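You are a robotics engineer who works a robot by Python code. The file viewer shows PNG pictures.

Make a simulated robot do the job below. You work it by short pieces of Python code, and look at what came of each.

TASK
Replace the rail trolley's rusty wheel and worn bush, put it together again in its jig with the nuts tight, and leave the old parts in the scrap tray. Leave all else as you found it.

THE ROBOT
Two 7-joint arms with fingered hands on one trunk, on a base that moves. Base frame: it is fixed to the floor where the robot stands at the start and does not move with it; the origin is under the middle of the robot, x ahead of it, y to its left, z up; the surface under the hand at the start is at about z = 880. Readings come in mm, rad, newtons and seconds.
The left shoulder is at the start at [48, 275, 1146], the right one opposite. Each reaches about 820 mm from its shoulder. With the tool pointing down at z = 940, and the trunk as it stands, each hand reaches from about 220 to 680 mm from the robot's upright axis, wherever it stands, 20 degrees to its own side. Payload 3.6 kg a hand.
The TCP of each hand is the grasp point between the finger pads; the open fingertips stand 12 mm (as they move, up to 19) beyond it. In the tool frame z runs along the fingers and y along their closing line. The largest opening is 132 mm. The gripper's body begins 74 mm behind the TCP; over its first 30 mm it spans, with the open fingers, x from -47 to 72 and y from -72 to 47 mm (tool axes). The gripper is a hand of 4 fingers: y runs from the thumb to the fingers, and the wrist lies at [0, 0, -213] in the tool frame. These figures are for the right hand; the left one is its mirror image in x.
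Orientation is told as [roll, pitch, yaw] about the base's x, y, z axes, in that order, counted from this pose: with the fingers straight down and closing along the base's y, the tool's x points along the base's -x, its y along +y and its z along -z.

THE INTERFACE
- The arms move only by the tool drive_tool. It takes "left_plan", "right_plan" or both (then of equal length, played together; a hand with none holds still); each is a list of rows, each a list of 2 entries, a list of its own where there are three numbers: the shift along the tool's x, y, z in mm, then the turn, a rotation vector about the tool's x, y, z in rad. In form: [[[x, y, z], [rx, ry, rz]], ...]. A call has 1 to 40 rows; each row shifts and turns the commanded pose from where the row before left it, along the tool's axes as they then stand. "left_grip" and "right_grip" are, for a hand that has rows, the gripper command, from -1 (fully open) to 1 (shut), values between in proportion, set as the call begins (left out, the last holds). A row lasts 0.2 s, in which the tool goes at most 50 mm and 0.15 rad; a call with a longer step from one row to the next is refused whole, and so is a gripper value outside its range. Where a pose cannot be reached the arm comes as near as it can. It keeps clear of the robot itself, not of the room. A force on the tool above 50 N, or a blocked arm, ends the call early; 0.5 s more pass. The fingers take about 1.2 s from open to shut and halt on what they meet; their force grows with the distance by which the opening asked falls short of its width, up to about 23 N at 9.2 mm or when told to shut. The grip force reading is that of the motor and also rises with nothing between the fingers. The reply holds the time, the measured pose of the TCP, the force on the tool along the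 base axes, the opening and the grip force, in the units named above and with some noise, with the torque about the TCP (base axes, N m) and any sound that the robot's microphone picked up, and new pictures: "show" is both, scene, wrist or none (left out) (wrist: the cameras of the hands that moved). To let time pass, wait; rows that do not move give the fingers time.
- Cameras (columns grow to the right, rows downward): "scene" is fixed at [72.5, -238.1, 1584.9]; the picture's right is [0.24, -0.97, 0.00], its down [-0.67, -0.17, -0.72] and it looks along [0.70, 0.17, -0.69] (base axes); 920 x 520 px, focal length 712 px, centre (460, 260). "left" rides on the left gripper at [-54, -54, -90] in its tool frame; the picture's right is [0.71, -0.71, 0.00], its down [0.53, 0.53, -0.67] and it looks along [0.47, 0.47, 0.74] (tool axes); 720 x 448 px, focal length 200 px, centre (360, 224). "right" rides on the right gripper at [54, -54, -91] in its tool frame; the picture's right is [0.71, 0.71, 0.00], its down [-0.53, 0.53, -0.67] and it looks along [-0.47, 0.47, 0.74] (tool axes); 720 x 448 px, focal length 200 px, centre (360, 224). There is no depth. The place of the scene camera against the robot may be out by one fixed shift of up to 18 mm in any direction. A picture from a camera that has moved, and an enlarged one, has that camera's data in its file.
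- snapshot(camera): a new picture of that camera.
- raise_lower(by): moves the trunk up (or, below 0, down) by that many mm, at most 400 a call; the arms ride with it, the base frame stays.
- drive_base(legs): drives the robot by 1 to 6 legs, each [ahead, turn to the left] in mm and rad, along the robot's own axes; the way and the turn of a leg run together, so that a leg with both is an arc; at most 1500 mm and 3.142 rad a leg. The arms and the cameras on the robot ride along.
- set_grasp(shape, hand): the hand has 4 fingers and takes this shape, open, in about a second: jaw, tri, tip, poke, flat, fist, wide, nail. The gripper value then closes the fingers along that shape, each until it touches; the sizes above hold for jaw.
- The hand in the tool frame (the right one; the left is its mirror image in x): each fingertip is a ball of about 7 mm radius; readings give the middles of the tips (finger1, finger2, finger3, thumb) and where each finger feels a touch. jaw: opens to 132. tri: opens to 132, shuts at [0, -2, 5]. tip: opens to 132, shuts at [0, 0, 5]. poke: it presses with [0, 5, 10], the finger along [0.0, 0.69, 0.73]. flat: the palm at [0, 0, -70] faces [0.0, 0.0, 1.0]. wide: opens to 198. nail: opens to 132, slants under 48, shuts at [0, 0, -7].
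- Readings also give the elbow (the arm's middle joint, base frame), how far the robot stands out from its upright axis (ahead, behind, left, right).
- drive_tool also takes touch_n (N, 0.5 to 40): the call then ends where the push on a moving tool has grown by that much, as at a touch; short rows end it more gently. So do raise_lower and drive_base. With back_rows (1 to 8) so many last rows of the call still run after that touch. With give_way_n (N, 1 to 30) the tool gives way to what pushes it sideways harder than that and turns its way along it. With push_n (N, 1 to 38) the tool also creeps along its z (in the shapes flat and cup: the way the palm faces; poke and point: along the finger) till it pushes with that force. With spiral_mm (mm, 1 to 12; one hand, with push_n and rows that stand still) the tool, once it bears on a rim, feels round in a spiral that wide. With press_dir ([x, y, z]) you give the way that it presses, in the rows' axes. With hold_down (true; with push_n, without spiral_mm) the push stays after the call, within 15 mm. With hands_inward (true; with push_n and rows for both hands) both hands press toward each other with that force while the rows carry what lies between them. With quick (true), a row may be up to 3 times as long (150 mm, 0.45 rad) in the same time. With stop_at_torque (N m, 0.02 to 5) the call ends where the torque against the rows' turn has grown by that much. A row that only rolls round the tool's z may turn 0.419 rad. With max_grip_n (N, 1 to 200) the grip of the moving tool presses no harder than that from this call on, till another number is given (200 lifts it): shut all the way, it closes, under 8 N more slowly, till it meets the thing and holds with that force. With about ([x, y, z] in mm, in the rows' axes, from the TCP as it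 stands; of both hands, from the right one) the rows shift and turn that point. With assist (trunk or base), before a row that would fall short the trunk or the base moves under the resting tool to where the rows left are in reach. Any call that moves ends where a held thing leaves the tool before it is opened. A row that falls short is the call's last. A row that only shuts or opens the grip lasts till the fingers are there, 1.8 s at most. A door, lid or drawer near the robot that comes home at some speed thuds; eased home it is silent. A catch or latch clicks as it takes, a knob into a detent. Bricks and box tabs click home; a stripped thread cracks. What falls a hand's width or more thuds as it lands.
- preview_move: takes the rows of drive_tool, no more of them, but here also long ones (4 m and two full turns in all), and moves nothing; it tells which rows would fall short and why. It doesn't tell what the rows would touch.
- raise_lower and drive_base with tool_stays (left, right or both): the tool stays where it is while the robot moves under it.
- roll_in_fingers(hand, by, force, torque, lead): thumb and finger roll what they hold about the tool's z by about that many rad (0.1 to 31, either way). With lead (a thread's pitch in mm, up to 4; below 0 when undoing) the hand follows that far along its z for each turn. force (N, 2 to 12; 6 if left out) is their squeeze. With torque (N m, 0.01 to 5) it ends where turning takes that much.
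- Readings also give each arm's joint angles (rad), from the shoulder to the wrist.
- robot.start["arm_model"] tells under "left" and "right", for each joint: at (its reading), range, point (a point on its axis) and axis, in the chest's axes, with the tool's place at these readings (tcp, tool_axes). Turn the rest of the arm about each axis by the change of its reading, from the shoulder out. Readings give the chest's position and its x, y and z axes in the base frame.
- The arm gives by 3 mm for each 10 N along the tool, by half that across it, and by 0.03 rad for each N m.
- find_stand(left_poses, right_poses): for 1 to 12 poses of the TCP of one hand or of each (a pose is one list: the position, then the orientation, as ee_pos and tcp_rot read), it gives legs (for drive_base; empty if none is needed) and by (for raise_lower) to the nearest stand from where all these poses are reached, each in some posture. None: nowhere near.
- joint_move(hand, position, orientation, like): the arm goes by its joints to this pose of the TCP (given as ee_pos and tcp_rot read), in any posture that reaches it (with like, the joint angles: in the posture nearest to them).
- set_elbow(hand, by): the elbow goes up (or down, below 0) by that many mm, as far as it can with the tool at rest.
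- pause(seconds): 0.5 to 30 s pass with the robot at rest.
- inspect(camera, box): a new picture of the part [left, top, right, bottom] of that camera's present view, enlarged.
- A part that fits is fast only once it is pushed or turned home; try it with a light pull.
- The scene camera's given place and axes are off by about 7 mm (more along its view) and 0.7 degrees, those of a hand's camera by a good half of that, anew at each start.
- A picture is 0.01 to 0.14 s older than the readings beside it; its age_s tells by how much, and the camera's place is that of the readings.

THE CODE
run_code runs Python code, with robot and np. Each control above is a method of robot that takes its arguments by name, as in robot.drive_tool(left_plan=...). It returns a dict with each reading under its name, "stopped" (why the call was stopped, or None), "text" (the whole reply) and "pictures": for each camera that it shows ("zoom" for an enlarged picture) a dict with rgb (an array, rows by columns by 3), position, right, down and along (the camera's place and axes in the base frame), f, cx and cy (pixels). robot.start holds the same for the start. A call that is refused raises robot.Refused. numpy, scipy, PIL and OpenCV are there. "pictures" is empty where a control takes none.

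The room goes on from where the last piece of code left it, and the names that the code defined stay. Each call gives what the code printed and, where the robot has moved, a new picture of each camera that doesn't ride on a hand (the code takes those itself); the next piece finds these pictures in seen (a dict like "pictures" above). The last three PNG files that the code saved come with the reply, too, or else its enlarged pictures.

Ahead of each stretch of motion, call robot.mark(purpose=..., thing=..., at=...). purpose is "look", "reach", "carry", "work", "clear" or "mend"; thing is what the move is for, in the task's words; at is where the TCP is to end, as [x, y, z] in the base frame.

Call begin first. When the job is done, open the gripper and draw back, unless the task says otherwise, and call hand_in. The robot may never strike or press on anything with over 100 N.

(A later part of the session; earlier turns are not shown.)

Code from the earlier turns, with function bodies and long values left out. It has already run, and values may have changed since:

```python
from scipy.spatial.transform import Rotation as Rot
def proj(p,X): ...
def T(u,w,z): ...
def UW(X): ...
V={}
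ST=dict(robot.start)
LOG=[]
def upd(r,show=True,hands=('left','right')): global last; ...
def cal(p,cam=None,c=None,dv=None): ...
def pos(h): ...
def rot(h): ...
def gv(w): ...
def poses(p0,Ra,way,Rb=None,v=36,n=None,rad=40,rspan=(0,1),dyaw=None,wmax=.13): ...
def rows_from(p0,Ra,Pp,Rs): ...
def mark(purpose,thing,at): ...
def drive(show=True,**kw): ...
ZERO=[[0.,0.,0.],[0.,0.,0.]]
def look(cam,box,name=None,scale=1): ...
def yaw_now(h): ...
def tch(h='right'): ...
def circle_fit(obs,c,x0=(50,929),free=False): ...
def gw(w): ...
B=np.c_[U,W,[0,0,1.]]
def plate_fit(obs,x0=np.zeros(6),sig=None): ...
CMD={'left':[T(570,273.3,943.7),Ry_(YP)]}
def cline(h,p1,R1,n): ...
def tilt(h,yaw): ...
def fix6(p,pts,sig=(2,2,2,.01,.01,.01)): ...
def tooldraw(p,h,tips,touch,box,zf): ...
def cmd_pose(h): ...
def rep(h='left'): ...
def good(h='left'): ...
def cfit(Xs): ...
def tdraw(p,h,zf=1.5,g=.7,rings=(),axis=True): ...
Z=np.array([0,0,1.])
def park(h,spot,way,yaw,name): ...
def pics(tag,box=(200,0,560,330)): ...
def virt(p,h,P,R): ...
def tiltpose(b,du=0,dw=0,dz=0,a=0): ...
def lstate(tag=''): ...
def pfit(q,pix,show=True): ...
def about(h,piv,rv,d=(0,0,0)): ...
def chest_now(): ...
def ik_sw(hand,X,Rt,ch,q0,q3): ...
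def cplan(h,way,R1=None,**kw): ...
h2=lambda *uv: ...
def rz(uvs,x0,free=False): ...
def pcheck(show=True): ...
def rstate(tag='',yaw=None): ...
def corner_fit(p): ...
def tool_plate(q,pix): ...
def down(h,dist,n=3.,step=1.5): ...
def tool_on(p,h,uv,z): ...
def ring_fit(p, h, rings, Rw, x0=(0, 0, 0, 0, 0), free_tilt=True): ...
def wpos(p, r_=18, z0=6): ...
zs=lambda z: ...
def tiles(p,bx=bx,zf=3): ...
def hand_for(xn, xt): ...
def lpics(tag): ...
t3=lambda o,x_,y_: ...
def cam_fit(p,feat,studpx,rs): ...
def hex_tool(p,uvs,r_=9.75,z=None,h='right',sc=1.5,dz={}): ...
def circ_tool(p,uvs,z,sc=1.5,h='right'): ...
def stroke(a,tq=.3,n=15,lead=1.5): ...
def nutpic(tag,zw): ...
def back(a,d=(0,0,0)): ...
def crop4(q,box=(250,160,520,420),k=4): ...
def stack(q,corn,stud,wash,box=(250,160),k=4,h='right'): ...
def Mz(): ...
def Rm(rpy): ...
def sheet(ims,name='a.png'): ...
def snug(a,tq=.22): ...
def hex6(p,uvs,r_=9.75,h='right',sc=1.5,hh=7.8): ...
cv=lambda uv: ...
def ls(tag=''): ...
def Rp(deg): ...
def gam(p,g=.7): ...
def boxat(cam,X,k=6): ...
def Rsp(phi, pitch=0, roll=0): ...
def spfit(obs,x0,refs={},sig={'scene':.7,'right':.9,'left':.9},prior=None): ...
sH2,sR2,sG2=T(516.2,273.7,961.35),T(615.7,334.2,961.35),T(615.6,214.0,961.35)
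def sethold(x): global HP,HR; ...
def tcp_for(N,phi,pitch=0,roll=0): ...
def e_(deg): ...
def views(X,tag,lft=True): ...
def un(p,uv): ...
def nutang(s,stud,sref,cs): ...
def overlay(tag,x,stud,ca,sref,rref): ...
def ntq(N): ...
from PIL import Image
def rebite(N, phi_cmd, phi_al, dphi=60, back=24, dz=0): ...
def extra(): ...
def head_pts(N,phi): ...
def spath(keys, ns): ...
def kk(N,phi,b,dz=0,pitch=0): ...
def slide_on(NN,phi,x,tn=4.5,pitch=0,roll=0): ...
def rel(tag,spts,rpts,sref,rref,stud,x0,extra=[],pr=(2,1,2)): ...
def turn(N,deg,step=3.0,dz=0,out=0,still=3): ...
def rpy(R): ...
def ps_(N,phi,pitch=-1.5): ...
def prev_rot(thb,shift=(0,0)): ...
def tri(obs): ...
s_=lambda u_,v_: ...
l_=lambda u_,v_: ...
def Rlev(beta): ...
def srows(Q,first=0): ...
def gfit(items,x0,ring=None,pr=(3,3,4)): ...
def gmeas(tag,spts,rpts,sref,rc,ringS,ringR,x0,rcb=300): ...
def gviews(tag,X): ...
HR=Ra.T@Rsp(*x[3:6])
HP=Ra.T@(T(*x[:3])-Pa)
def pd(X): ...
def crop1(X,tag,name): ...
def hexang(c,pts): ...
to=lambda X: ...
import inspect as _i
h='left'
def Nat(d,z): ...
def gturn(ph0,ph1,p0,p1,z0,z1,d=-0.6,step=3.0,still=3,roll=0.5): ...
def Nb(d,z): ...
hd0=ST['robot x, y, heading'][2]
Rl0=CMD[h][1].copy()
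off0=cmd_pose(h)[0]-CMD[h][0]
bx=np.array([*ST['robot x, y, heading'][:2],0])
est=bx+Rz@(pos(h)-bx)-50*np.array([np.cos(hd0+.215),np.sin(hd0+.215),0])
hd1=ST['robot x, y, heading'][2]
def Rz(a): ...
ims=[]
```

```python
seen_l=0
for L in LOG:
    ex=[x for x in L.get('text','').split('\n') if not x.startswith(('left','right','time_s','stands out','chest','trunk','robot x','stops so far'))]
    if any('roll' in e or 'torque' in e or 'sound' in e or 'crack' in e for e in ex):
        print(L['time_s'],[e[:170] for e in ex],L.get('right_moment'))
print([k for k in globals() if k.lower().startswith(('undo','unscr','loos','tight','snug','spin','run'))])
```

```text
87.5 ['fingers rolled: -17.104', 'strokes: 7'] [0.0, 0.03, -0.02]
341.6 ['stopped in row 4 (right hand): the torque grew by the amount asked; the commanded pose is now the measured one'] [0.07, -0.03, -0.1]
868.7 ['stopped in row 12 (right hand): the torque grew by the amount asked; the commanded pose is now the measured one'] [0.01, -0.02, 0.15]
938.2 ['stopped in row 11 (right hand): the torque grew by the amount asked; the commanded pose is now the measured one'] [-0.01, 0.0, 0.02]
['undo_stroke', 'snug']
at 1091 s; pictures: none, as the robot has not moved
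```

```python
for L in LOG[:60]:
    if 'right_moment' in L:
        print(L['time_s'],np.round(UW(np.array(L['right_ee_pos']))),L['right_tcp_rot'],L['right_moment'],L['right_grip_width'],L['right_finger_force'],L.get('right_shape'))
```

```text
5.6 [ 577.  130. 1136.] [0.0, 0.004, -0.236] [0.04, 0.0, 0.01] 132.0 0.1 jaw
6.5 [ 577.  129. 1135.] [0.0, 0.006, -0.236] [0.03, 0.02, 0.01] 132.1 0.0 nail
11.6 [ 515.  275. 1003.] [0.0, -0.002, 0.545] [0.03, 0.01, 0.0] 31.3 0.1 nail
12.9 [516. 272. 960.] [0.0, 0.0, 0.553] [0.04, 0.03, -0.03] 31.3 0.0 nail
15.7 [515. 271. 945.] [0.0, 0.0, 0.553] [0.0, 0.0, -0.01] 31.9 0.0 nail
16.5 [516. 272. 949.] [0.0, 0.0, 0.553] [-0.03, 0.01, 0.02] 31.7 0.0 nail
18.4 [516. 272. 949.] [0.0, 0.0, 0.555] [-0.01, -0.02, 0.07] 15.6 23.4 nail
19.9 [517. 274. 953.] [0.0, -0.001, 0.552] [-0.04, 0.0, 0.03] 24.8 0.1 nail
21.2 [517. 273. 953.] [0.0, -0.001, 0.552] [-0.04, 0.01, 0.05] 11.9 23.1 nail
22.0 [517. 274. 953.] [0.001, -0.003, 0.603] [-0.01, -0.01, -0.04] 11.7 23.0 nail
22.7 [517. 274. 953.] [-0.003, 0.002, 0.653] [0.02, 0.01, -0.03] 11.7 23.2 nail
23.4 [517. 274. 953.] [-0.002, 0.002, 0.697] [0.01, -0.01, -0.02] 11.7 23.2 nail
24.0 [517. 274. 953.] [-0.001, 0.001, 0.749] [-0.01, -0.03, -0.05] 11.7 23.2 nail
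24.6 [517. 274. 953.] [0.0, 0.0, 0.792] [0.05, -0.02, -0.04] 11.7 23.0 nail
25.3 [517. 274. 953.] [-0.001, -0.001, 0.849] [-0.05, 0.0, -0.03] 11.7 22.8 nail
87.5 [516. 272. 962.] [-0.002, 0.007, -0.89] [0.0, 0.03, -0.02] 20.6 0.1 nail
91.5 [516. 272. 957.] [-0.002, -0.002, 0.157] [-0.04, 0.0, -0.03] 24.6 0.1 nail
95.8 [515. 274. 958.] [0.004, 0.002, -0.883] [0.02, 0.01, -0.02] 11.8 23.3 nail
100.1 [515. 273. 957.] [-0.001, 0.005, 0.158] [-0.03, 0.01, -0.02] 25.8 0.1 nail
104.0 [516. 274. 958.] [0.002, 0.002, -0.889] [0.01, -0.05, 0.0] 10.8 22.4 nail
108.3 [515. 274. 958.] [0.0, 0.001, 0.154] [0.01, 0.0, 0.01] 24.9 0.2 nail
112.7 [516. 273. 961.] [0.0, -0.002, -0.887] [0.02, 0.02, -0.03] 12.6 23.2 nail
117.0 [515. 273. 959.] [-0.002, 0.002, 0.155] [-0.01, 0.01, 0.0] 25.0 0.1 nail
120.9 [515. 274. 962.] [-0.001, 0.001, -0.888] [0.03, 0.03, 0.01] 10.2 23.0 nail
125.1 [516. 274. 962.] [0.001, 0.0, 0.162] [-0.04, 0.02, -0.04] 24.7 0.0 nail
129.3 [514. 273. 964.] [0.004, 0.002, -0.879] [0.0, 0.02, -0.01] 9.9 23.5 nail
133.7 [516. 274. 957.] [0.001, 0.0, 0.163] [-0.03, -0.03, -0.06] 23.9 0.1 nail
137.8 [516. 273. 958.] [0.001, 0.002, -0.885] [-0.01, -0.02, 0.01] 12.0 22.9 nail
139.0 [515. 274. 961.] [0.001, 0.004, -0.885] [-0.01, 0.01, 0.02] 11.9 23.2 nail
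139.8 [515. 274. 970.] [0.003, 0.001, -0.888] [0.0, -0.02, -0.02] 11.9 22.8 nail
145.9 [462. 180. 907.] [0.001, -0.004, 2.647] [0.0, -0.01, -0.05] 12.0 7.7 nail
147.0 [463. 182. 905.] [0.001, -0.004, 2.647] [0.0, -0.01, -0.03] 12.1 6.3 nail
148.6 [462. 182. 901.] [0.001, -0.001, 2.648] [-0.04, -0.04, 0.0] 12.1 6.5 nail
150.2 [463. 182. 900.] [-0.002, 0.005, 2.648] [-0.04, -0.02, 0.01] 12.1 7.3 nail
152.5 [463. 182. 900.] [0.0, 0.003, 2.648] [-0.03, -0.01, 0.02] 13.2 0.1 nail
153.7 [463. 182. 903.] [0.0, 0.003, 2.648] [-0.02, -0.01, -0.05] 13.3 0.1 nail
154.4 [463. 181. 902.] [-0.002, 0.003, 2.648] [-0.02, -0.02, 0.0] 12.9 0.1 nail
155.5 [463. 182. 900.] [-0.002, 0.001, 2.648] [-0.02, -0.02, -0.03] 24.6 0.0 nail
161.3 [ 615.  214. 1000.] [-0.006, 0.006, 0.029] [0.0, 0.02, -0.01] 24.6 0.0 nail
162.2 [ 615.  214. 1000.] [-0.006, 0.006, 0.029] [0.0, 0.01, -0.01] 128.9 0.1 jaw
164.3 [615. 212. 959.] [-0.003, 0.0, 0.022] [0.02, -0.03, 0.0] 34.0 10.1 jaw
165.2 [614. 213. 961.] [-0.003, 0.0, 0.022] [-0.01, 0.01, 0.0] 25.5 22.5 jaw
169.0 [616. 216. 962.] [0.007, 0.003, -1.022] [0.0, 0.06, 0.0] 25.1 23.4 jaw
173.4 [615. 214. 959.] [0.001, -0.001, 0.021] [0.0, 0.02, 0.01] 31.7 0.1 jaw
176.8 [616. 214. 962.] [0.001, 0.001, -1.024] [0.05, -0.12, -0.04] 12.3 23.3 jaw
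180.9 [614. 213. 962.] [0.0, 0.0, 0.022] [0.03, 0.0, 0.02] 33.9 0.0 jaw
184.9 [615. 214. 963.] [0.003, 0.004, -1.028] [0.05, 0.0, 0.0] 12.6 23.5 jaw
189.1 [617. 214. 963.] [-0.003, -0.005, 0.02] [0.0, 0.0, 0.01] 33.0 0.0 jaw
193.1 [615. 214. 964.] [0.007, 0.001, -1.025] [-0.03, 0.04, 0.0] 14.2 23.0 jaw
197.4 [616. 214. 965.] [0.002, -0.003, 0.024] [-0.01, -0.01, -0.01] 33.6 0.2 jaw
201.5 [614. 213. 967.] [0.006, 0.001, -1.028] [0.04, -0.04, 0.02] 12.3 16.0 jaw
205.8 [614. 213. 967.] [0.0, -0.005, 0.019] [-0.02, -0.02, -0.01] 34.0 0.0 jaw
209.9 [616. 212. 968.] [0.005, 0.001, -1.02] [0.01, -0.02, -0.06] 13.1 15.8 jaw
211.0 [616. 214. 972.] [0.004, 0.002, -1.025] [0.01, 0.02, 0.02] 12.9 16.9 jaw
215.5 [510. 182. 911.] [0.001, -0.001, -2.853] [-0.02, -0.01, -0.01] 11.9 16.0 jaw
217.3 [510. 182. 904.] [0.001, -0.001, -2.853] [0.01, 0.01, -0.01] 13.0 18.6 jaw
218.8 [509. 182. 904.] [0.001, -0.001, -2.853] [-0.01, -0.01, 0.01] 36.2 17.6 jaw
227.6 [616. 333. 992.] [-0.002, -0.001, -0.238] [-0.03, 0.01, 0.0] 34.8 0.1 jaw
229.2 [615. 333. 962.] [0.001, -0.001, -0.233] [-0.02, -0.01, 0.0] 34.8 0.0 jaw
233.4 [617. 334. 970.] [0.009, 0.002, -1.279] [0.02, -0.02, -0.08] 9.5 23.0 jaw
at 1091 s; pictures: none, as the robot has not moved
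```

```python
beta=113.3-167.4; R1=Rlev(beta)
Rs_=R1@HR; e=Rot.from_matrix(B.T@Rs_).as_euler('ZYX',degrees=True); print('phi,pitch,roll',(e[0]+180)%360,-e[1],e[2])
Ntar=T(561.7,546,0); Pt=Ntar-R1@HP; Pt[2]=903; print(np.round(UW(Pt),1))
save=[c.copy() for c in CMD[h]]
rows=cplan(h,[T(440,470,1005),T(500,600,965),Pt+Z*22+B@np.array([-2,-5,0]),Pt],R1,n=20,rspan=(0,0.85)) if False else None
```

```text
phi,pitch,roll 112.76937459602702 1.8304665881596838 0.32212490810829036
[519.2 644.8 903. ]
at 1091 s; pictures: none, as the robot has not moved
```

```python
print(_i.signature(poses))
CMD[h]=[c.copy() for c in save]
rows=cplan(h,[T(440,470,1005),T(498,595,968),Pt+Z*22+B@np.array([-2,-5,0]),Pt],R1,n=18,rspan=(0,0.85))
st=np.array([np.linalg.norm(r[0]) for r in rows]); rt=np.array([np.linalg.norm(r[1]) for r in rows]); print(np.round(st),np.round(rt,2))
P_,R_=save
for r in rows:
    P_=P_+R_@np.array(r[0]); R_=R_@Rot.from_rotvec(r[1]).as_matrix()
    print(np.round(UW(P_)),np.round(UW(P_+R_@HP)),np.round(UW(P_+R_@np.array([85,0,7]))))
pv=robot.preview_move(left_plan=rows); print(pv['text'][:300])
```

```text
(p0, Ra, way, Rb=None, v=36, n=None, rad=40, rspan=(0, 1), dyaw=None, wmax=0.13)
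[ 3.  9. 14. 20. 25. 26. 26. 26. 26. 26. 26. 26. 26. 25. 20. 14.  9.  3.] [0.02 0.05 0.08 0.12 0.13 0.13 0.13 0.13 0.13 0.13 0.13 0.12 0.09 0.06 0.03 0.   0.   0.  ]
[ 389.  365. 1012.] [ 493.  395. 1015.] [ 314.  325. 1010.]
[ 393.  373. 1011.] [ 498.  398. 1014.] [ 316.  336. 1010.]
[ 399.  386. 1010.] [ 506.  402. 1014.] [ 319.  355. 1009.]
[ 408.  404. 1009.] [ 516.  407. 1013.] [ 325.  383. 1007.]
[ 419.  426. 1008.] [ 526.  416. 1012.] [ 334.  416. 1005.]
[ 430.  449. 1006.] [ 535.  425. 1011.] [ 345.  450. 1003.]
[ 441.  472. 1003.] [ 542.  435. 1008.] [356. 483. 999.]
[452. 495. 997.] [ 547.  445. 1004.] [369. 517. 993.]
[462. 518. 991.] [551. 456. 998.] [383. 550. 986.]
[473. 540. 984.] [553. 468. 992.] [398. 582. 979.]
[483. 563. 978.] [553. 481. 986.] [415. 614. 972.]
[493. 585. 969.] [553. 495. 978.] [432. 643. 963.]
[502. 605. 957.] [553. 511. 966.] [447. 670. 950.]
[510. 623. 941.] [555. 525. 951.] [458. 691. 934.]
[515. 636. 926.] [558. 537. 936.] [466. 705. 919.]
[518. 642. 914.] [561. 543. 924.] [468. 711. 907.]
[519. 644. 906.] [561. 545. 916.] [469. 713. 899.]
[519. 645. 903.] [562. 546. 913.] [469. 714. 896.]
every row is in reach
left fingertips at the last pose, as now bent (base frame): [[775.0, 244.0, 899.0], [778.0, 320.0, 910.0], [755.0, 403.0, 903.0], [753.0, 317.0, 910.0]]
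at 1091 s; pictures: scene
```

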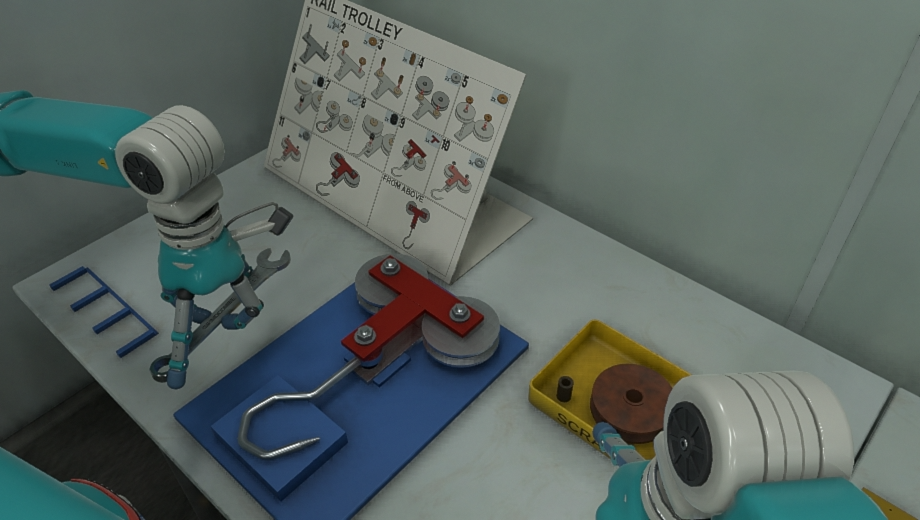

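```python
mark('carry','spanner back to its place on the bench',Pt-Z*20)
drive(False,left_plan=rows); ls('over'); print(extra())
ok=(not last['stopped']) and UW(np.array(ST['left_elbow']))[1]<725
if ok:
    rows=cline(h,Pt-Z*20.5,R1,7)
    drive(False,left_plan=rows,touch_n=8); ls('down'); print(extra())
    if last['stopped']: CMD[h][0]=(cmd_pose(h)[0]+pos(h))/2
p=look('scene',[40,130,260,300]); gam(p).save('a.png')
p=look('left',[0,0,720,448]); gam(p).resize((1440,896),Image.BICUBIC).save('c.png')
```

```text
over t 1094.8 uwz [521.  645.6 903.9] cmd [519.2 644.8 903. ] beta -54.2 tilt [0.002 0.005 0.   ] F [ 0.1 -0.  -1. ] M [0.06 0.02 0.01] w 12.1 gf 19.6 j7 -2.251 elbow [ 238.  691. 1122.] 
     [[-75.7, -0.5, 4.2], [-0.2, 11.6, -7.2], [85.3, -0.3, 0.3], [0.4, -12.7, -7.5]] [None, [1.2, 8.7, -6.6], [79.8, 5.3, -5.8], [-0.1, -9.7, -7.1]]
['stops so far: 1, the hardest at 72 N']
down t 1097.1 uwz [521.9 645.6 887.9] cmd [519.2 644.8 882.5] beta -54.2 tilt [-0.005 -0.006  0.   ] F [-0.4  0.5  2.2] M [-0.18 -0.12  0.01] w 12.5 gf 20.2 j7 -2.257 elbow [ 232.  694. 1113.] stopped in row 7 (left hand): the force on the tool changed by as much as was asked; the commanded pose now lies on the row's line, as far along as the tool got
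     [[-76.6, -0.4, 3.4], [-0.2, 11.6, -7.2], [85.3, -0.3, 0.3], [0.4, -12.7, -7.5]] [[-75.6, 0.1, 8.0], [0.7, 7.7, -8.1], [79.6, 5.1, -8.7], [-1.2, -10.4, -7.3]]
['stops so far: 1, the hardest at 72 N', "stopped in row 7 (left hand): the force on the tool changed by as much as was asked; the commanded pose now lies on the row's line, as far along as the tool got"]
at 1097 s; pictures: scene, a.png, c.png
```

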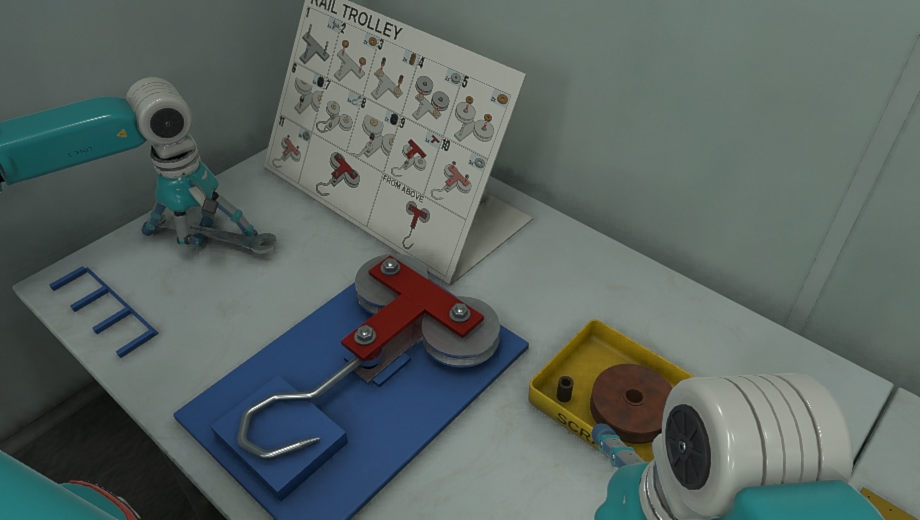

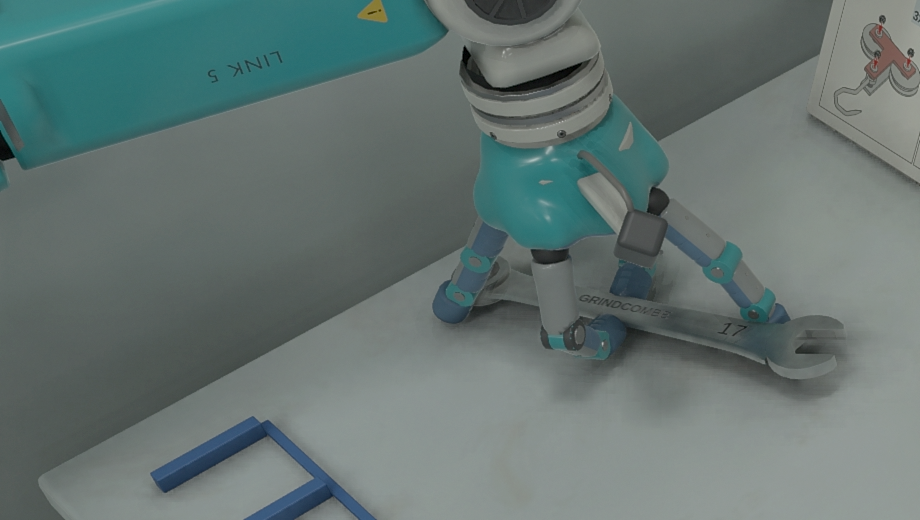

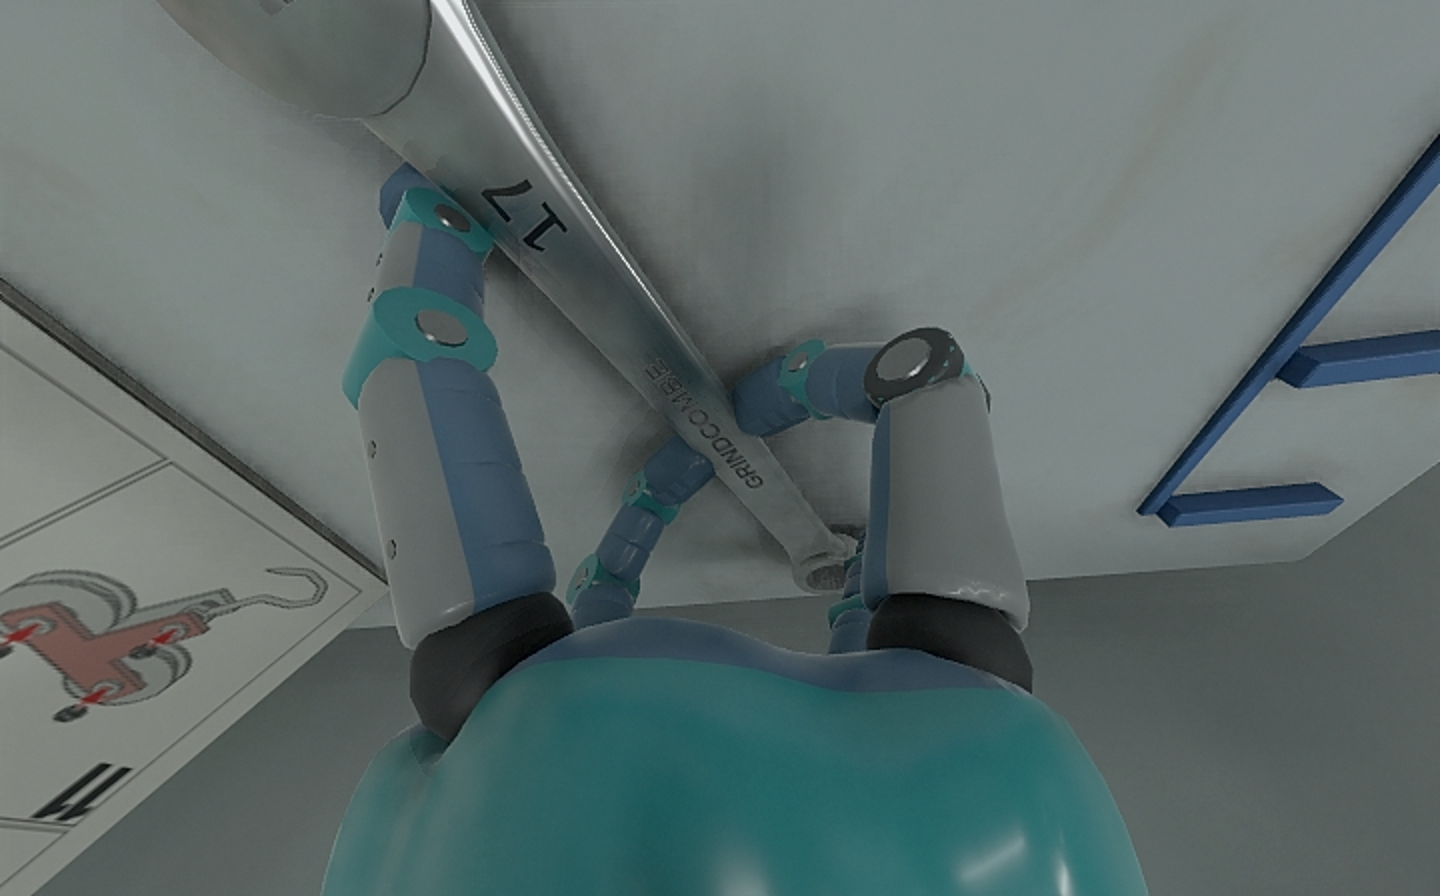

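```python
p1=CMD[h][0].copy(); p1[2]=880.0
mark('carry','spanner back to its place on the bench',p1)
rows=[ZERO]+cline(h,p1,R1,4)
drive(False,left_plan=rows,max_grip_n=5,touch_n=4); ls('down2'); print(extra())
if last['stopped']: CMD[h][0]=(cmd_pose(h)[0]+pos(h))/2
mark('clear','spanner',CMD[h][0])
drive(False,left_plan=[ZERO],left_grip=gv(34),max_grip_n=200); ls('open'); print(extra())
p=look('scene',[40,130,300,300]); gam(p).save('a.png')
p=look('left',[0,0,720,448]); gam(p).resize((1440,896),Image.BICUBIC).save('c.png')
```

```text
down2 t 1098.5 uwz [521.4 645.6 887.5] cmd [521.6 645.5 880. ] beta -54.0 tilt [-0.009 -0.006  0.   ] F [0.9 0.7 3.3] M [-0.16 -0.16  0.05] w 13.2 gf 5.6 j7 -2.253 elbow [ 234.  692. 1112.] stopped in row 5 (left hand): the force on the tool changed by as much as was asked; the commanded pose now lies on the row's line, as far along as the tool got
     [[-76.5, -0.4, 2.7], [-0.6, 13.3, -6.6], [85.3, -0.3, 0.3], [0.1, -14.4, -6.3]] [[-76.8, 0.0, 8.6], [0.9, 9.4, -7.4], [77.9, 4.2, -9.2], [-0.8, -9.8, -6.1]]
['stops so far: 1, the hardest at 72 N', "stopped in row 5 (left hand): the force on the tool changed by as much as was asked; the commanded pose now lies on the row's line, as far along as the tool got"]
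open t 1101.1 uwz [521.8 646.5 886.1] cmd [521.3 645.6 886.6] beta -54.1 tilt [-0.014 -0.009 -0.   ] F [-0.4  0.6  0.7] M [ 0.03  0.01 -0.01] w 33.5 gf 0.0 j7 -2.257 elbow [ 234.  692. 1112.] 
     [[-95.5, 0.7, -9.4], [-0.5, 24.7, -6.5], [93.1, 0.2, -6.5], [0.1, -23.8, -5.6]] None
['stops so far: 1, the hardest at 72 N']
at 1101 s; pictures: scene, a.png, c.png
```

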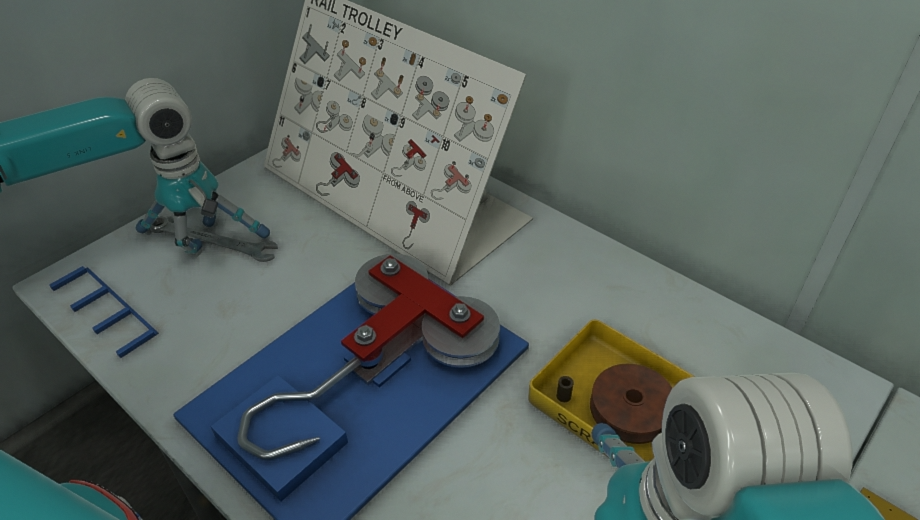

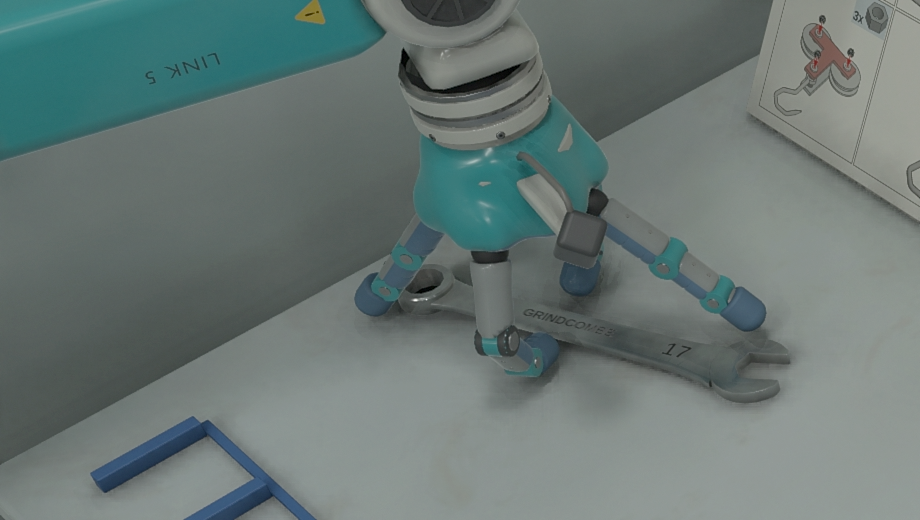

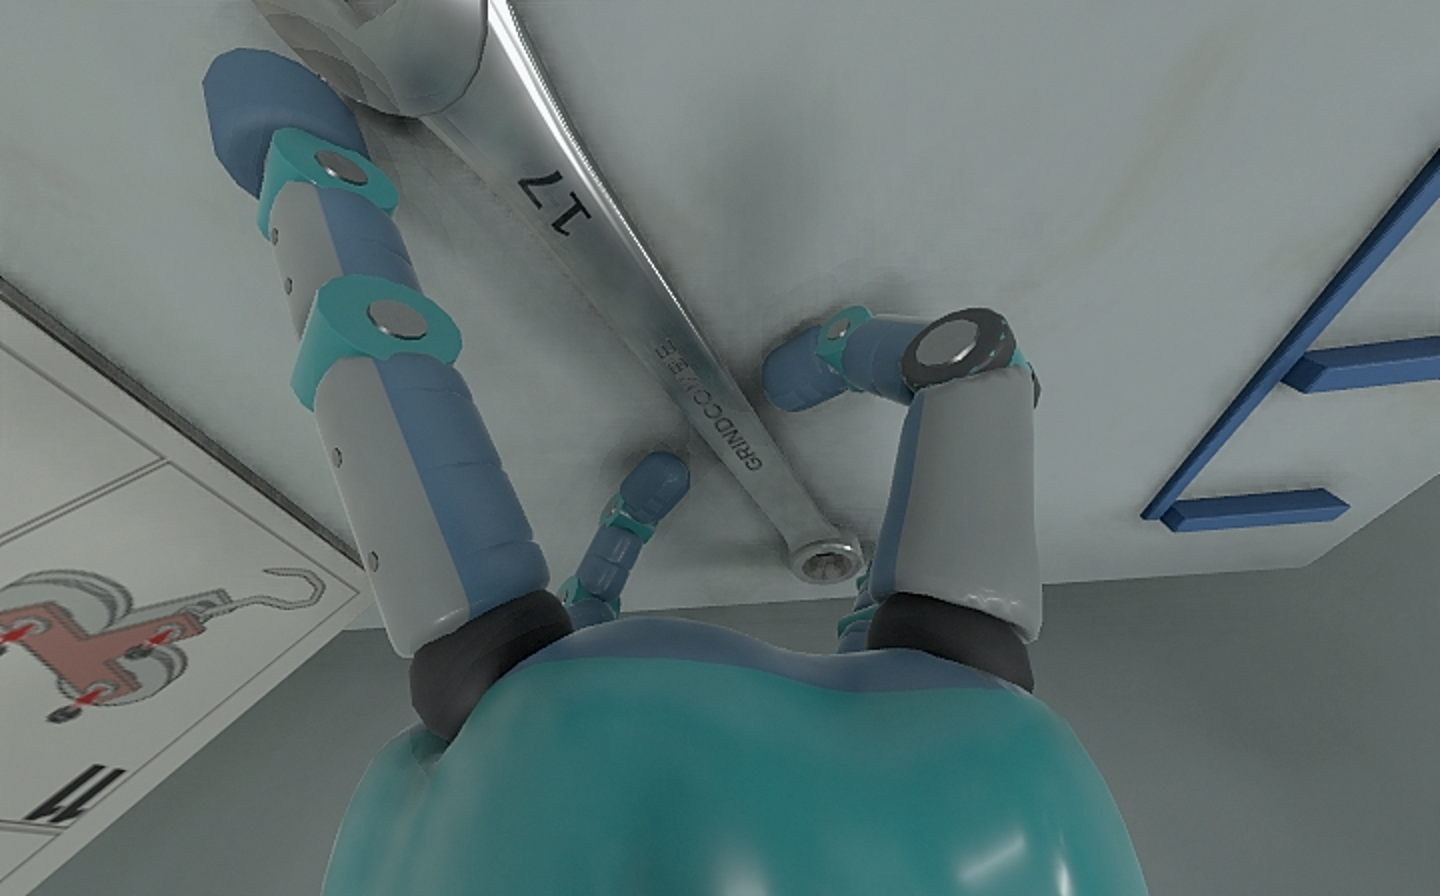

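```python
P0=CMD[h][0].copy(); Pe=T(455,560,1050)
mark('clear','spanner',Pe)
Pp=[P0+Z*z for z in (4,14,30)]
rows=rows_from(P0,R1,Pp,[R1]*3); CMD[h]=[Pp[-1],R1.copy()]
drive(False,left_plan=rows); ls('lift')
rows=cplan(h,[CMD[h][0]+Z*50,Pe],R1,n=9)
print(np.round([np.linalg.norm(r[0]) for r in rows]), robot.preview_move(left_plan=rows)['text'][:40])
drive(False,left_plan=rows,right_plan=[ZERO]*len(rows),left_grip=-1,right_grip=-1); ls('back'); print(extra())
print(ST['right_grip_width'],np.round(UW(pos('right'))),ST['right_force'])
p=look('scene',[160,220,560,520]); gam(p).resize((1380,780),Image.BICUBIC).save('a.png')
p=look('scene',[500,300,760,500]); gam(p).save('b.png')
s0=robot.start['pictures']['scene']['rgb']; s1=robot.snapshot(camera='scene')['pictures']['scene']['rgb']
Image.fromarray(np.vstack([s0,s1]).astype(np.uint8)).save('c.png')
```

```text
lift t 1102.1 uwz [521.2 645.  915.7] cmd [521.3 645.6 916.6] beta -54.0 tilt [0.001 0.003 0.   ] F [ 0.5  0.8 -0.7] M [ 0.    0.   -0.01] w 33.5 gf 0.0 j7 -2.248 elbow [ 238.  694. 1126.] 
     [[-95.7, -0.3, -10.0], [-0.5, 24.7, -6.5], [92.1, -0.1, -5.6], [0.1, -23.8, -5.6]] None
[ 6. 18. 26. 27. 27. 27. 27. 18.  6.] every row is in reach
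left fingertips at
back t 1104.3 uwz [ 454.9  560.5 1049.4] cmd [ 455.  560. 1050.] beta -54.0 tilt [0.001 0.003 0.   ] F [ 0.5 -0.2  0.1] M [ 0.   -0.02  0.01] w 132.0 gf 0.1 j7 -1.868 elbow [ 210.  708. 1197.] 
     [[-95.7, -0.3, -10.0], [-0.4, 73.0, 5.2], [92.1, -0.1, -5.6], [0.4, -73.0, 4.7]] None
['stops so far: 1, the hardest at 72 N']
131.7 [ 430. -111. 1068.] [-0.3, -0.7, -0.2]
at 1104 s; pictures: scene, a.png, b.png, c.png
```

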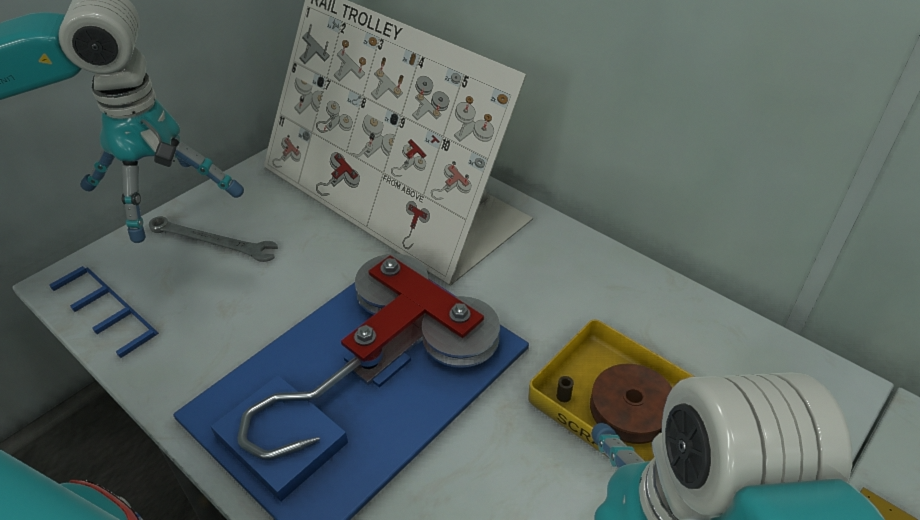

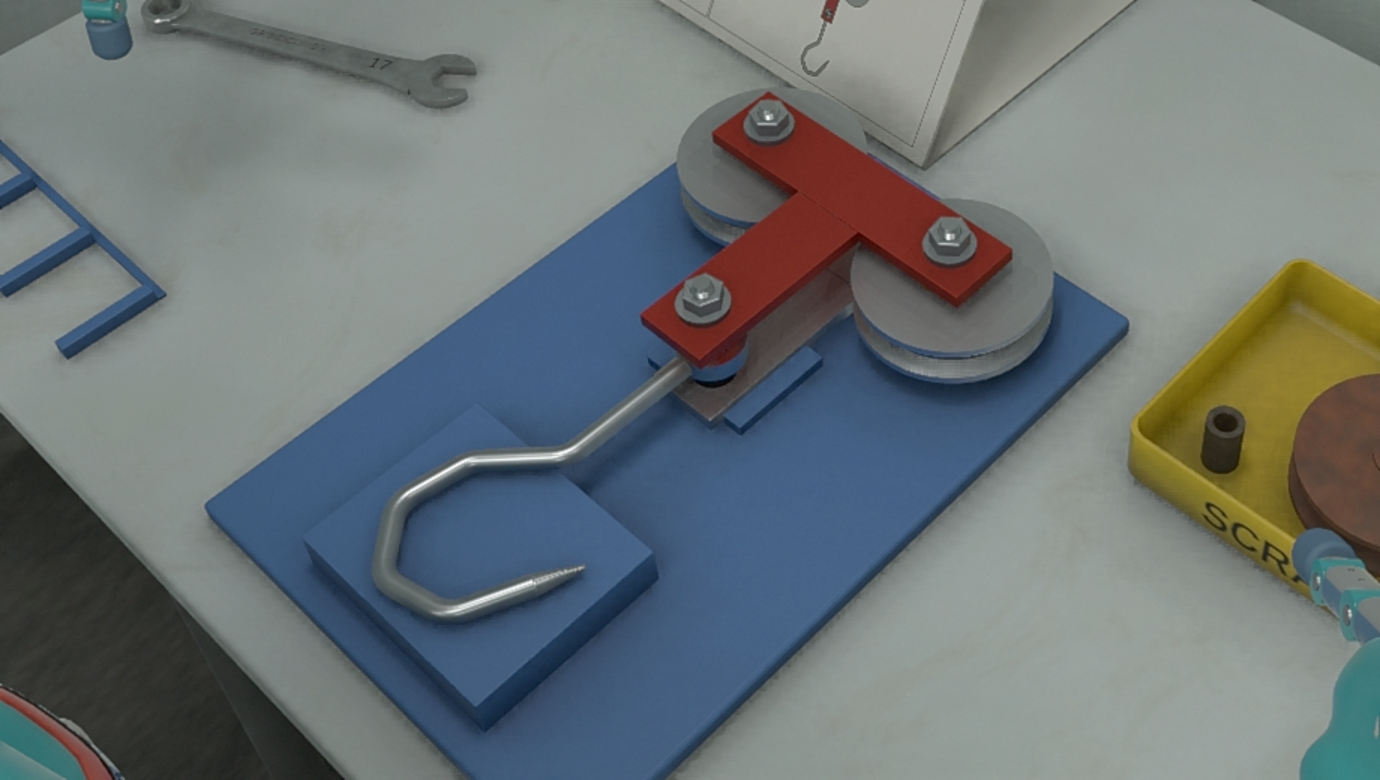

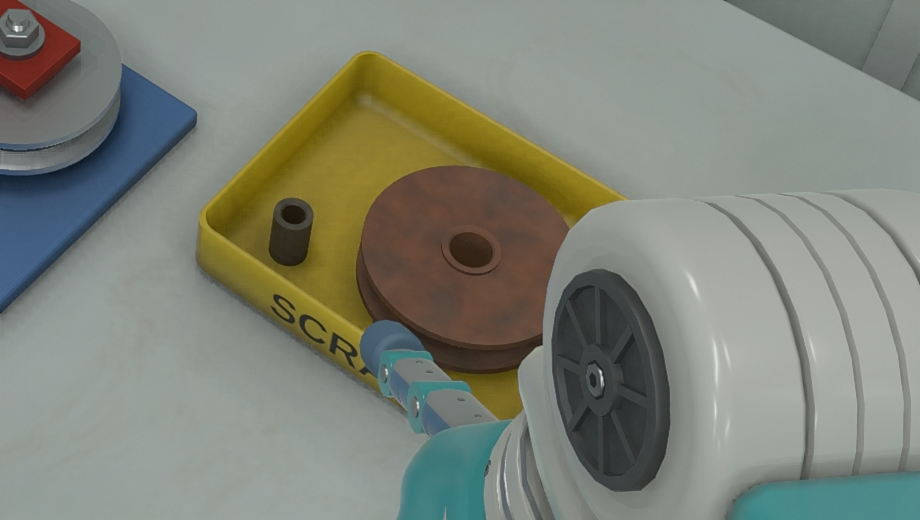

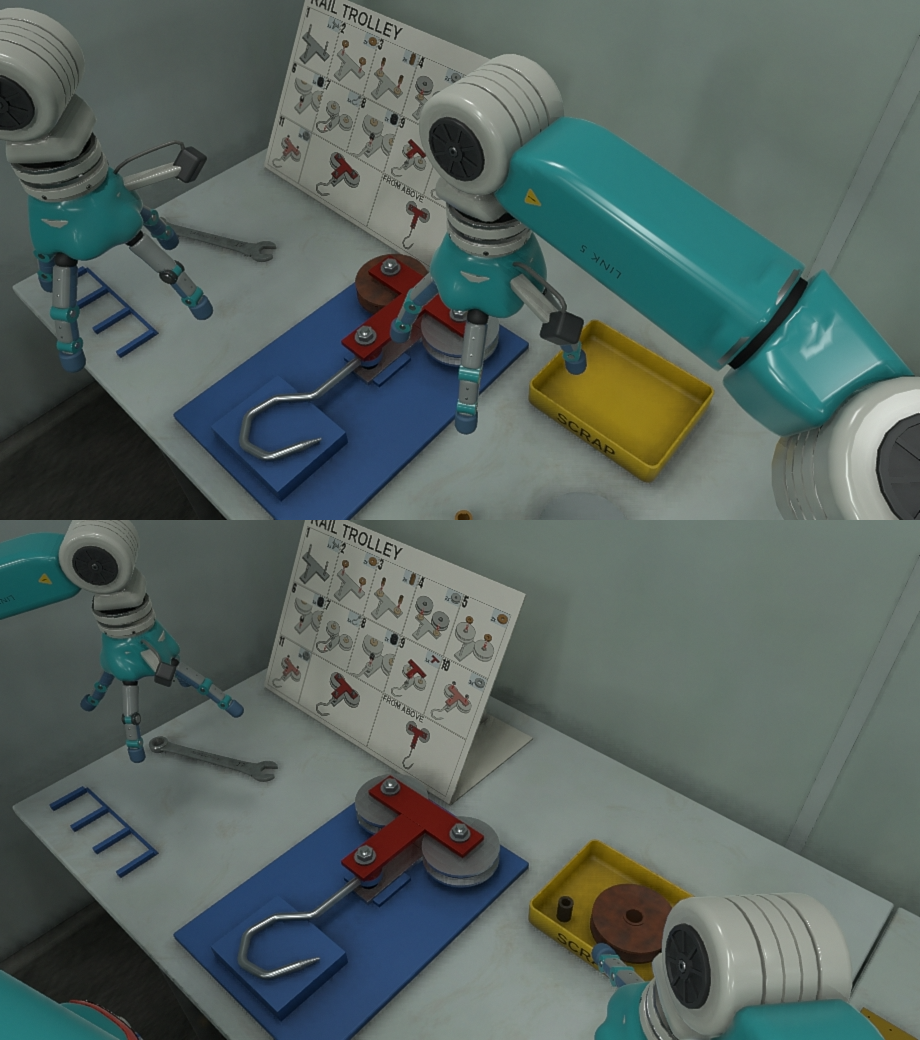

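```python
p=look('right',[0,0,720,448]); gam(p).resize((1440,896),Image.BICUBIC).rotate(180).save('a.png')
p=look('left',[0,0,720,448]); gam(p).resize((1440,896),Image.BICUBIC).rotate(180).save('b.png')
p=look('scene',[255,100,515,285]); gam(p).resize((1380,780),Image.BICUBIC).save('c.png')
```

```text
at 1104 s; pictures: a.png, b.png, c.png
```

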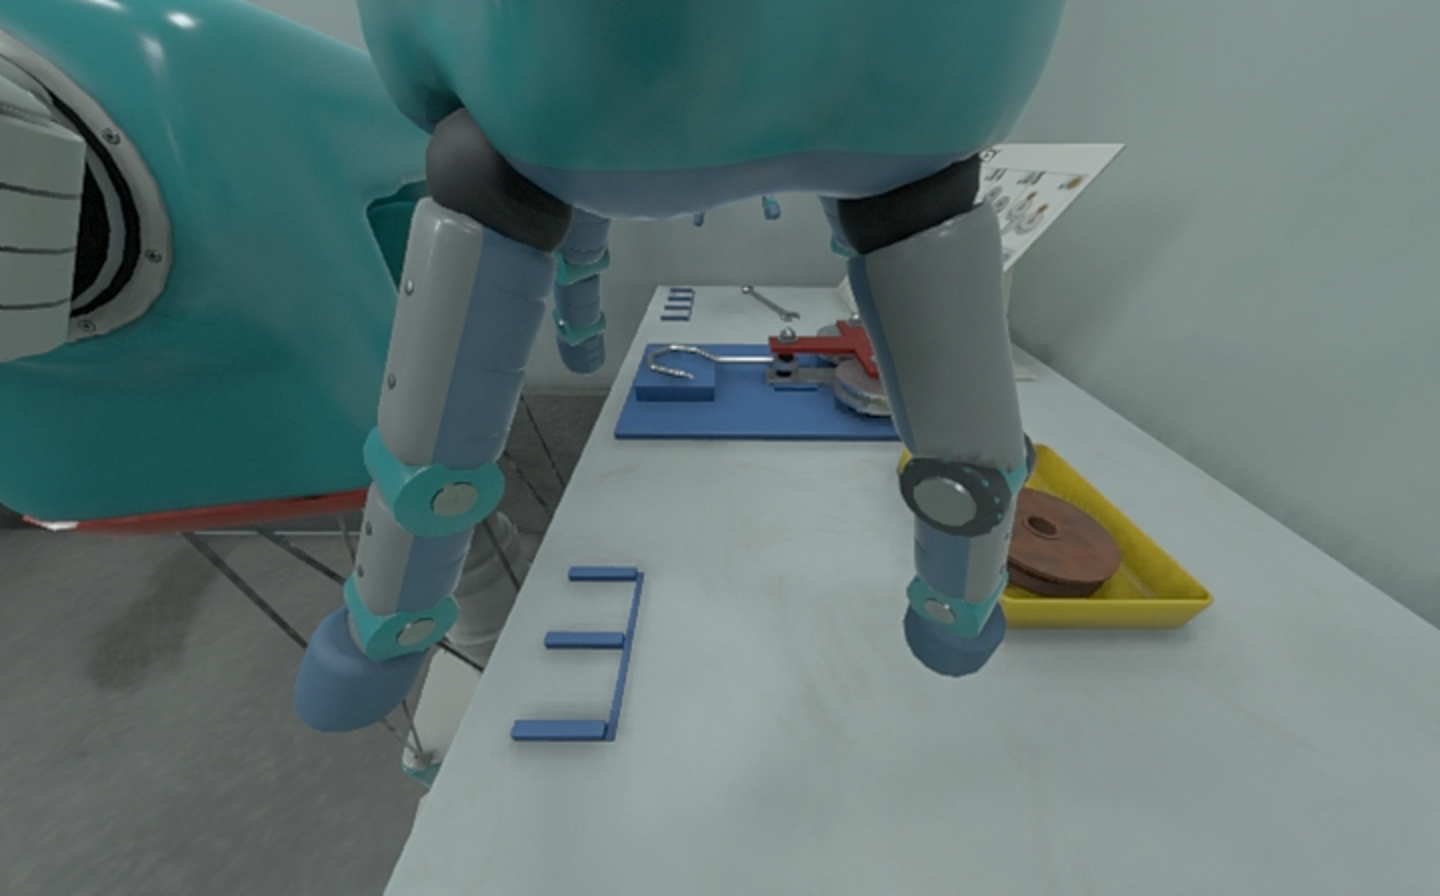

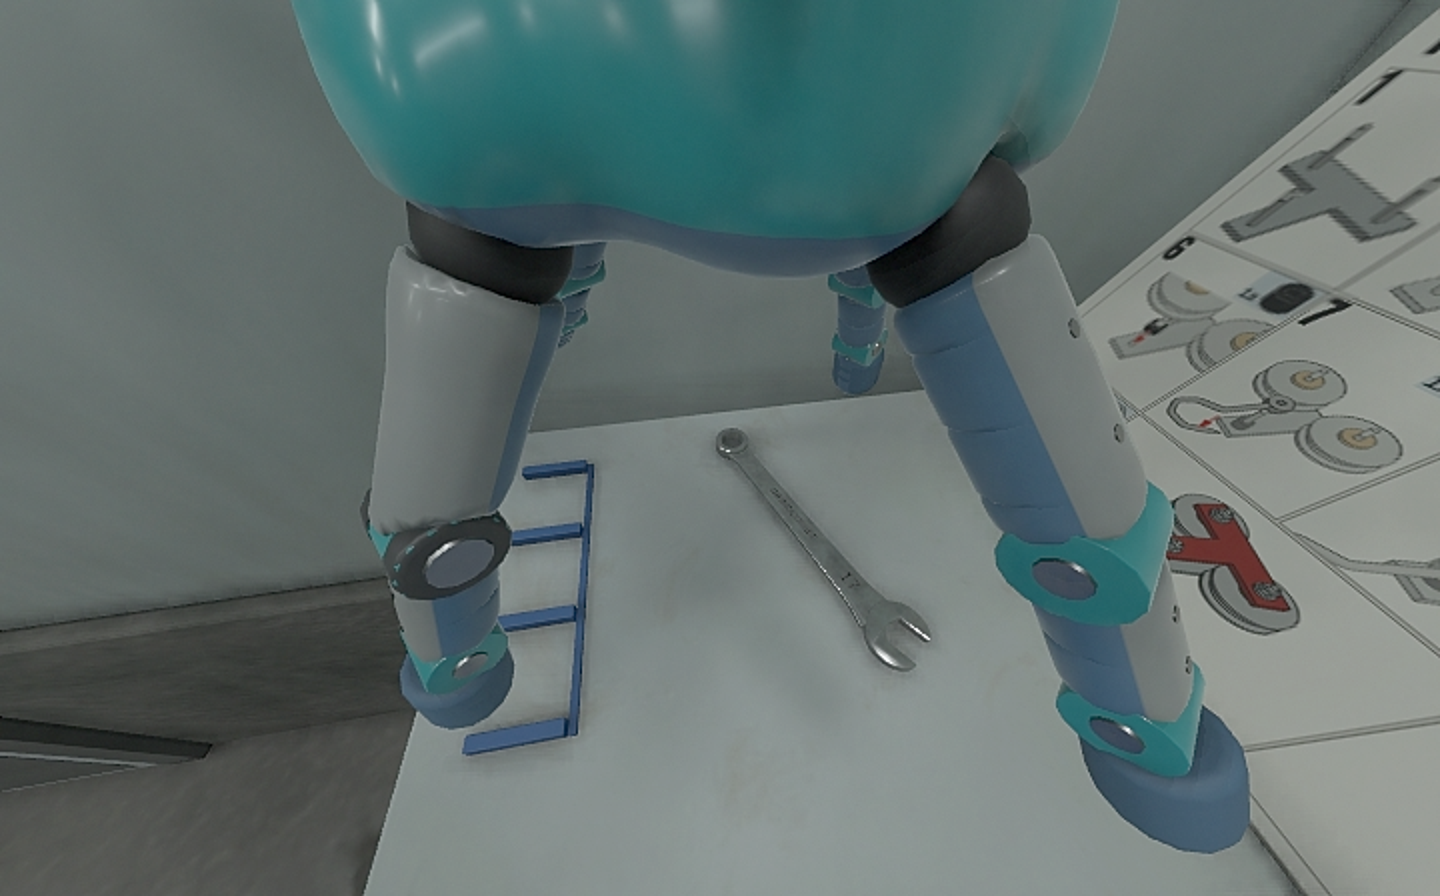

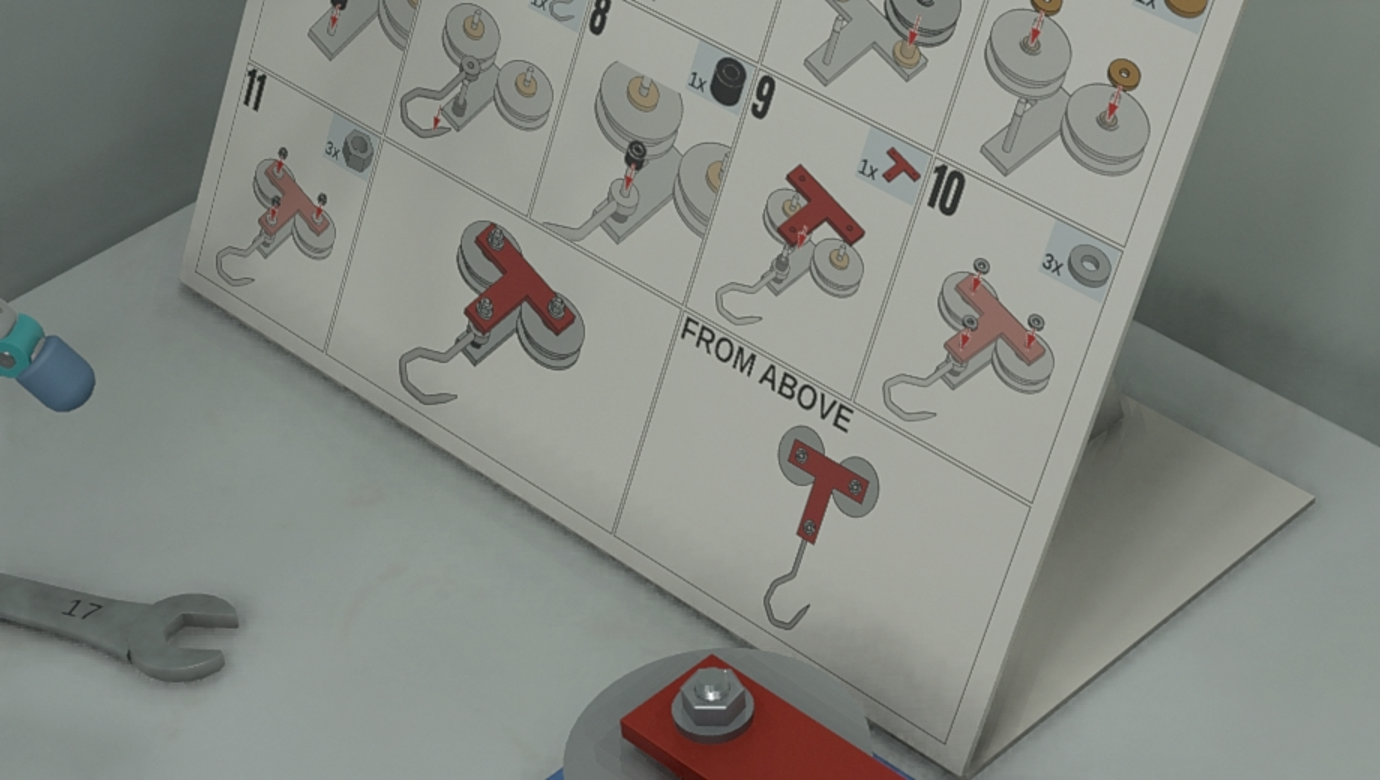

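Request:
hand_in()

```text
Handed in.
```

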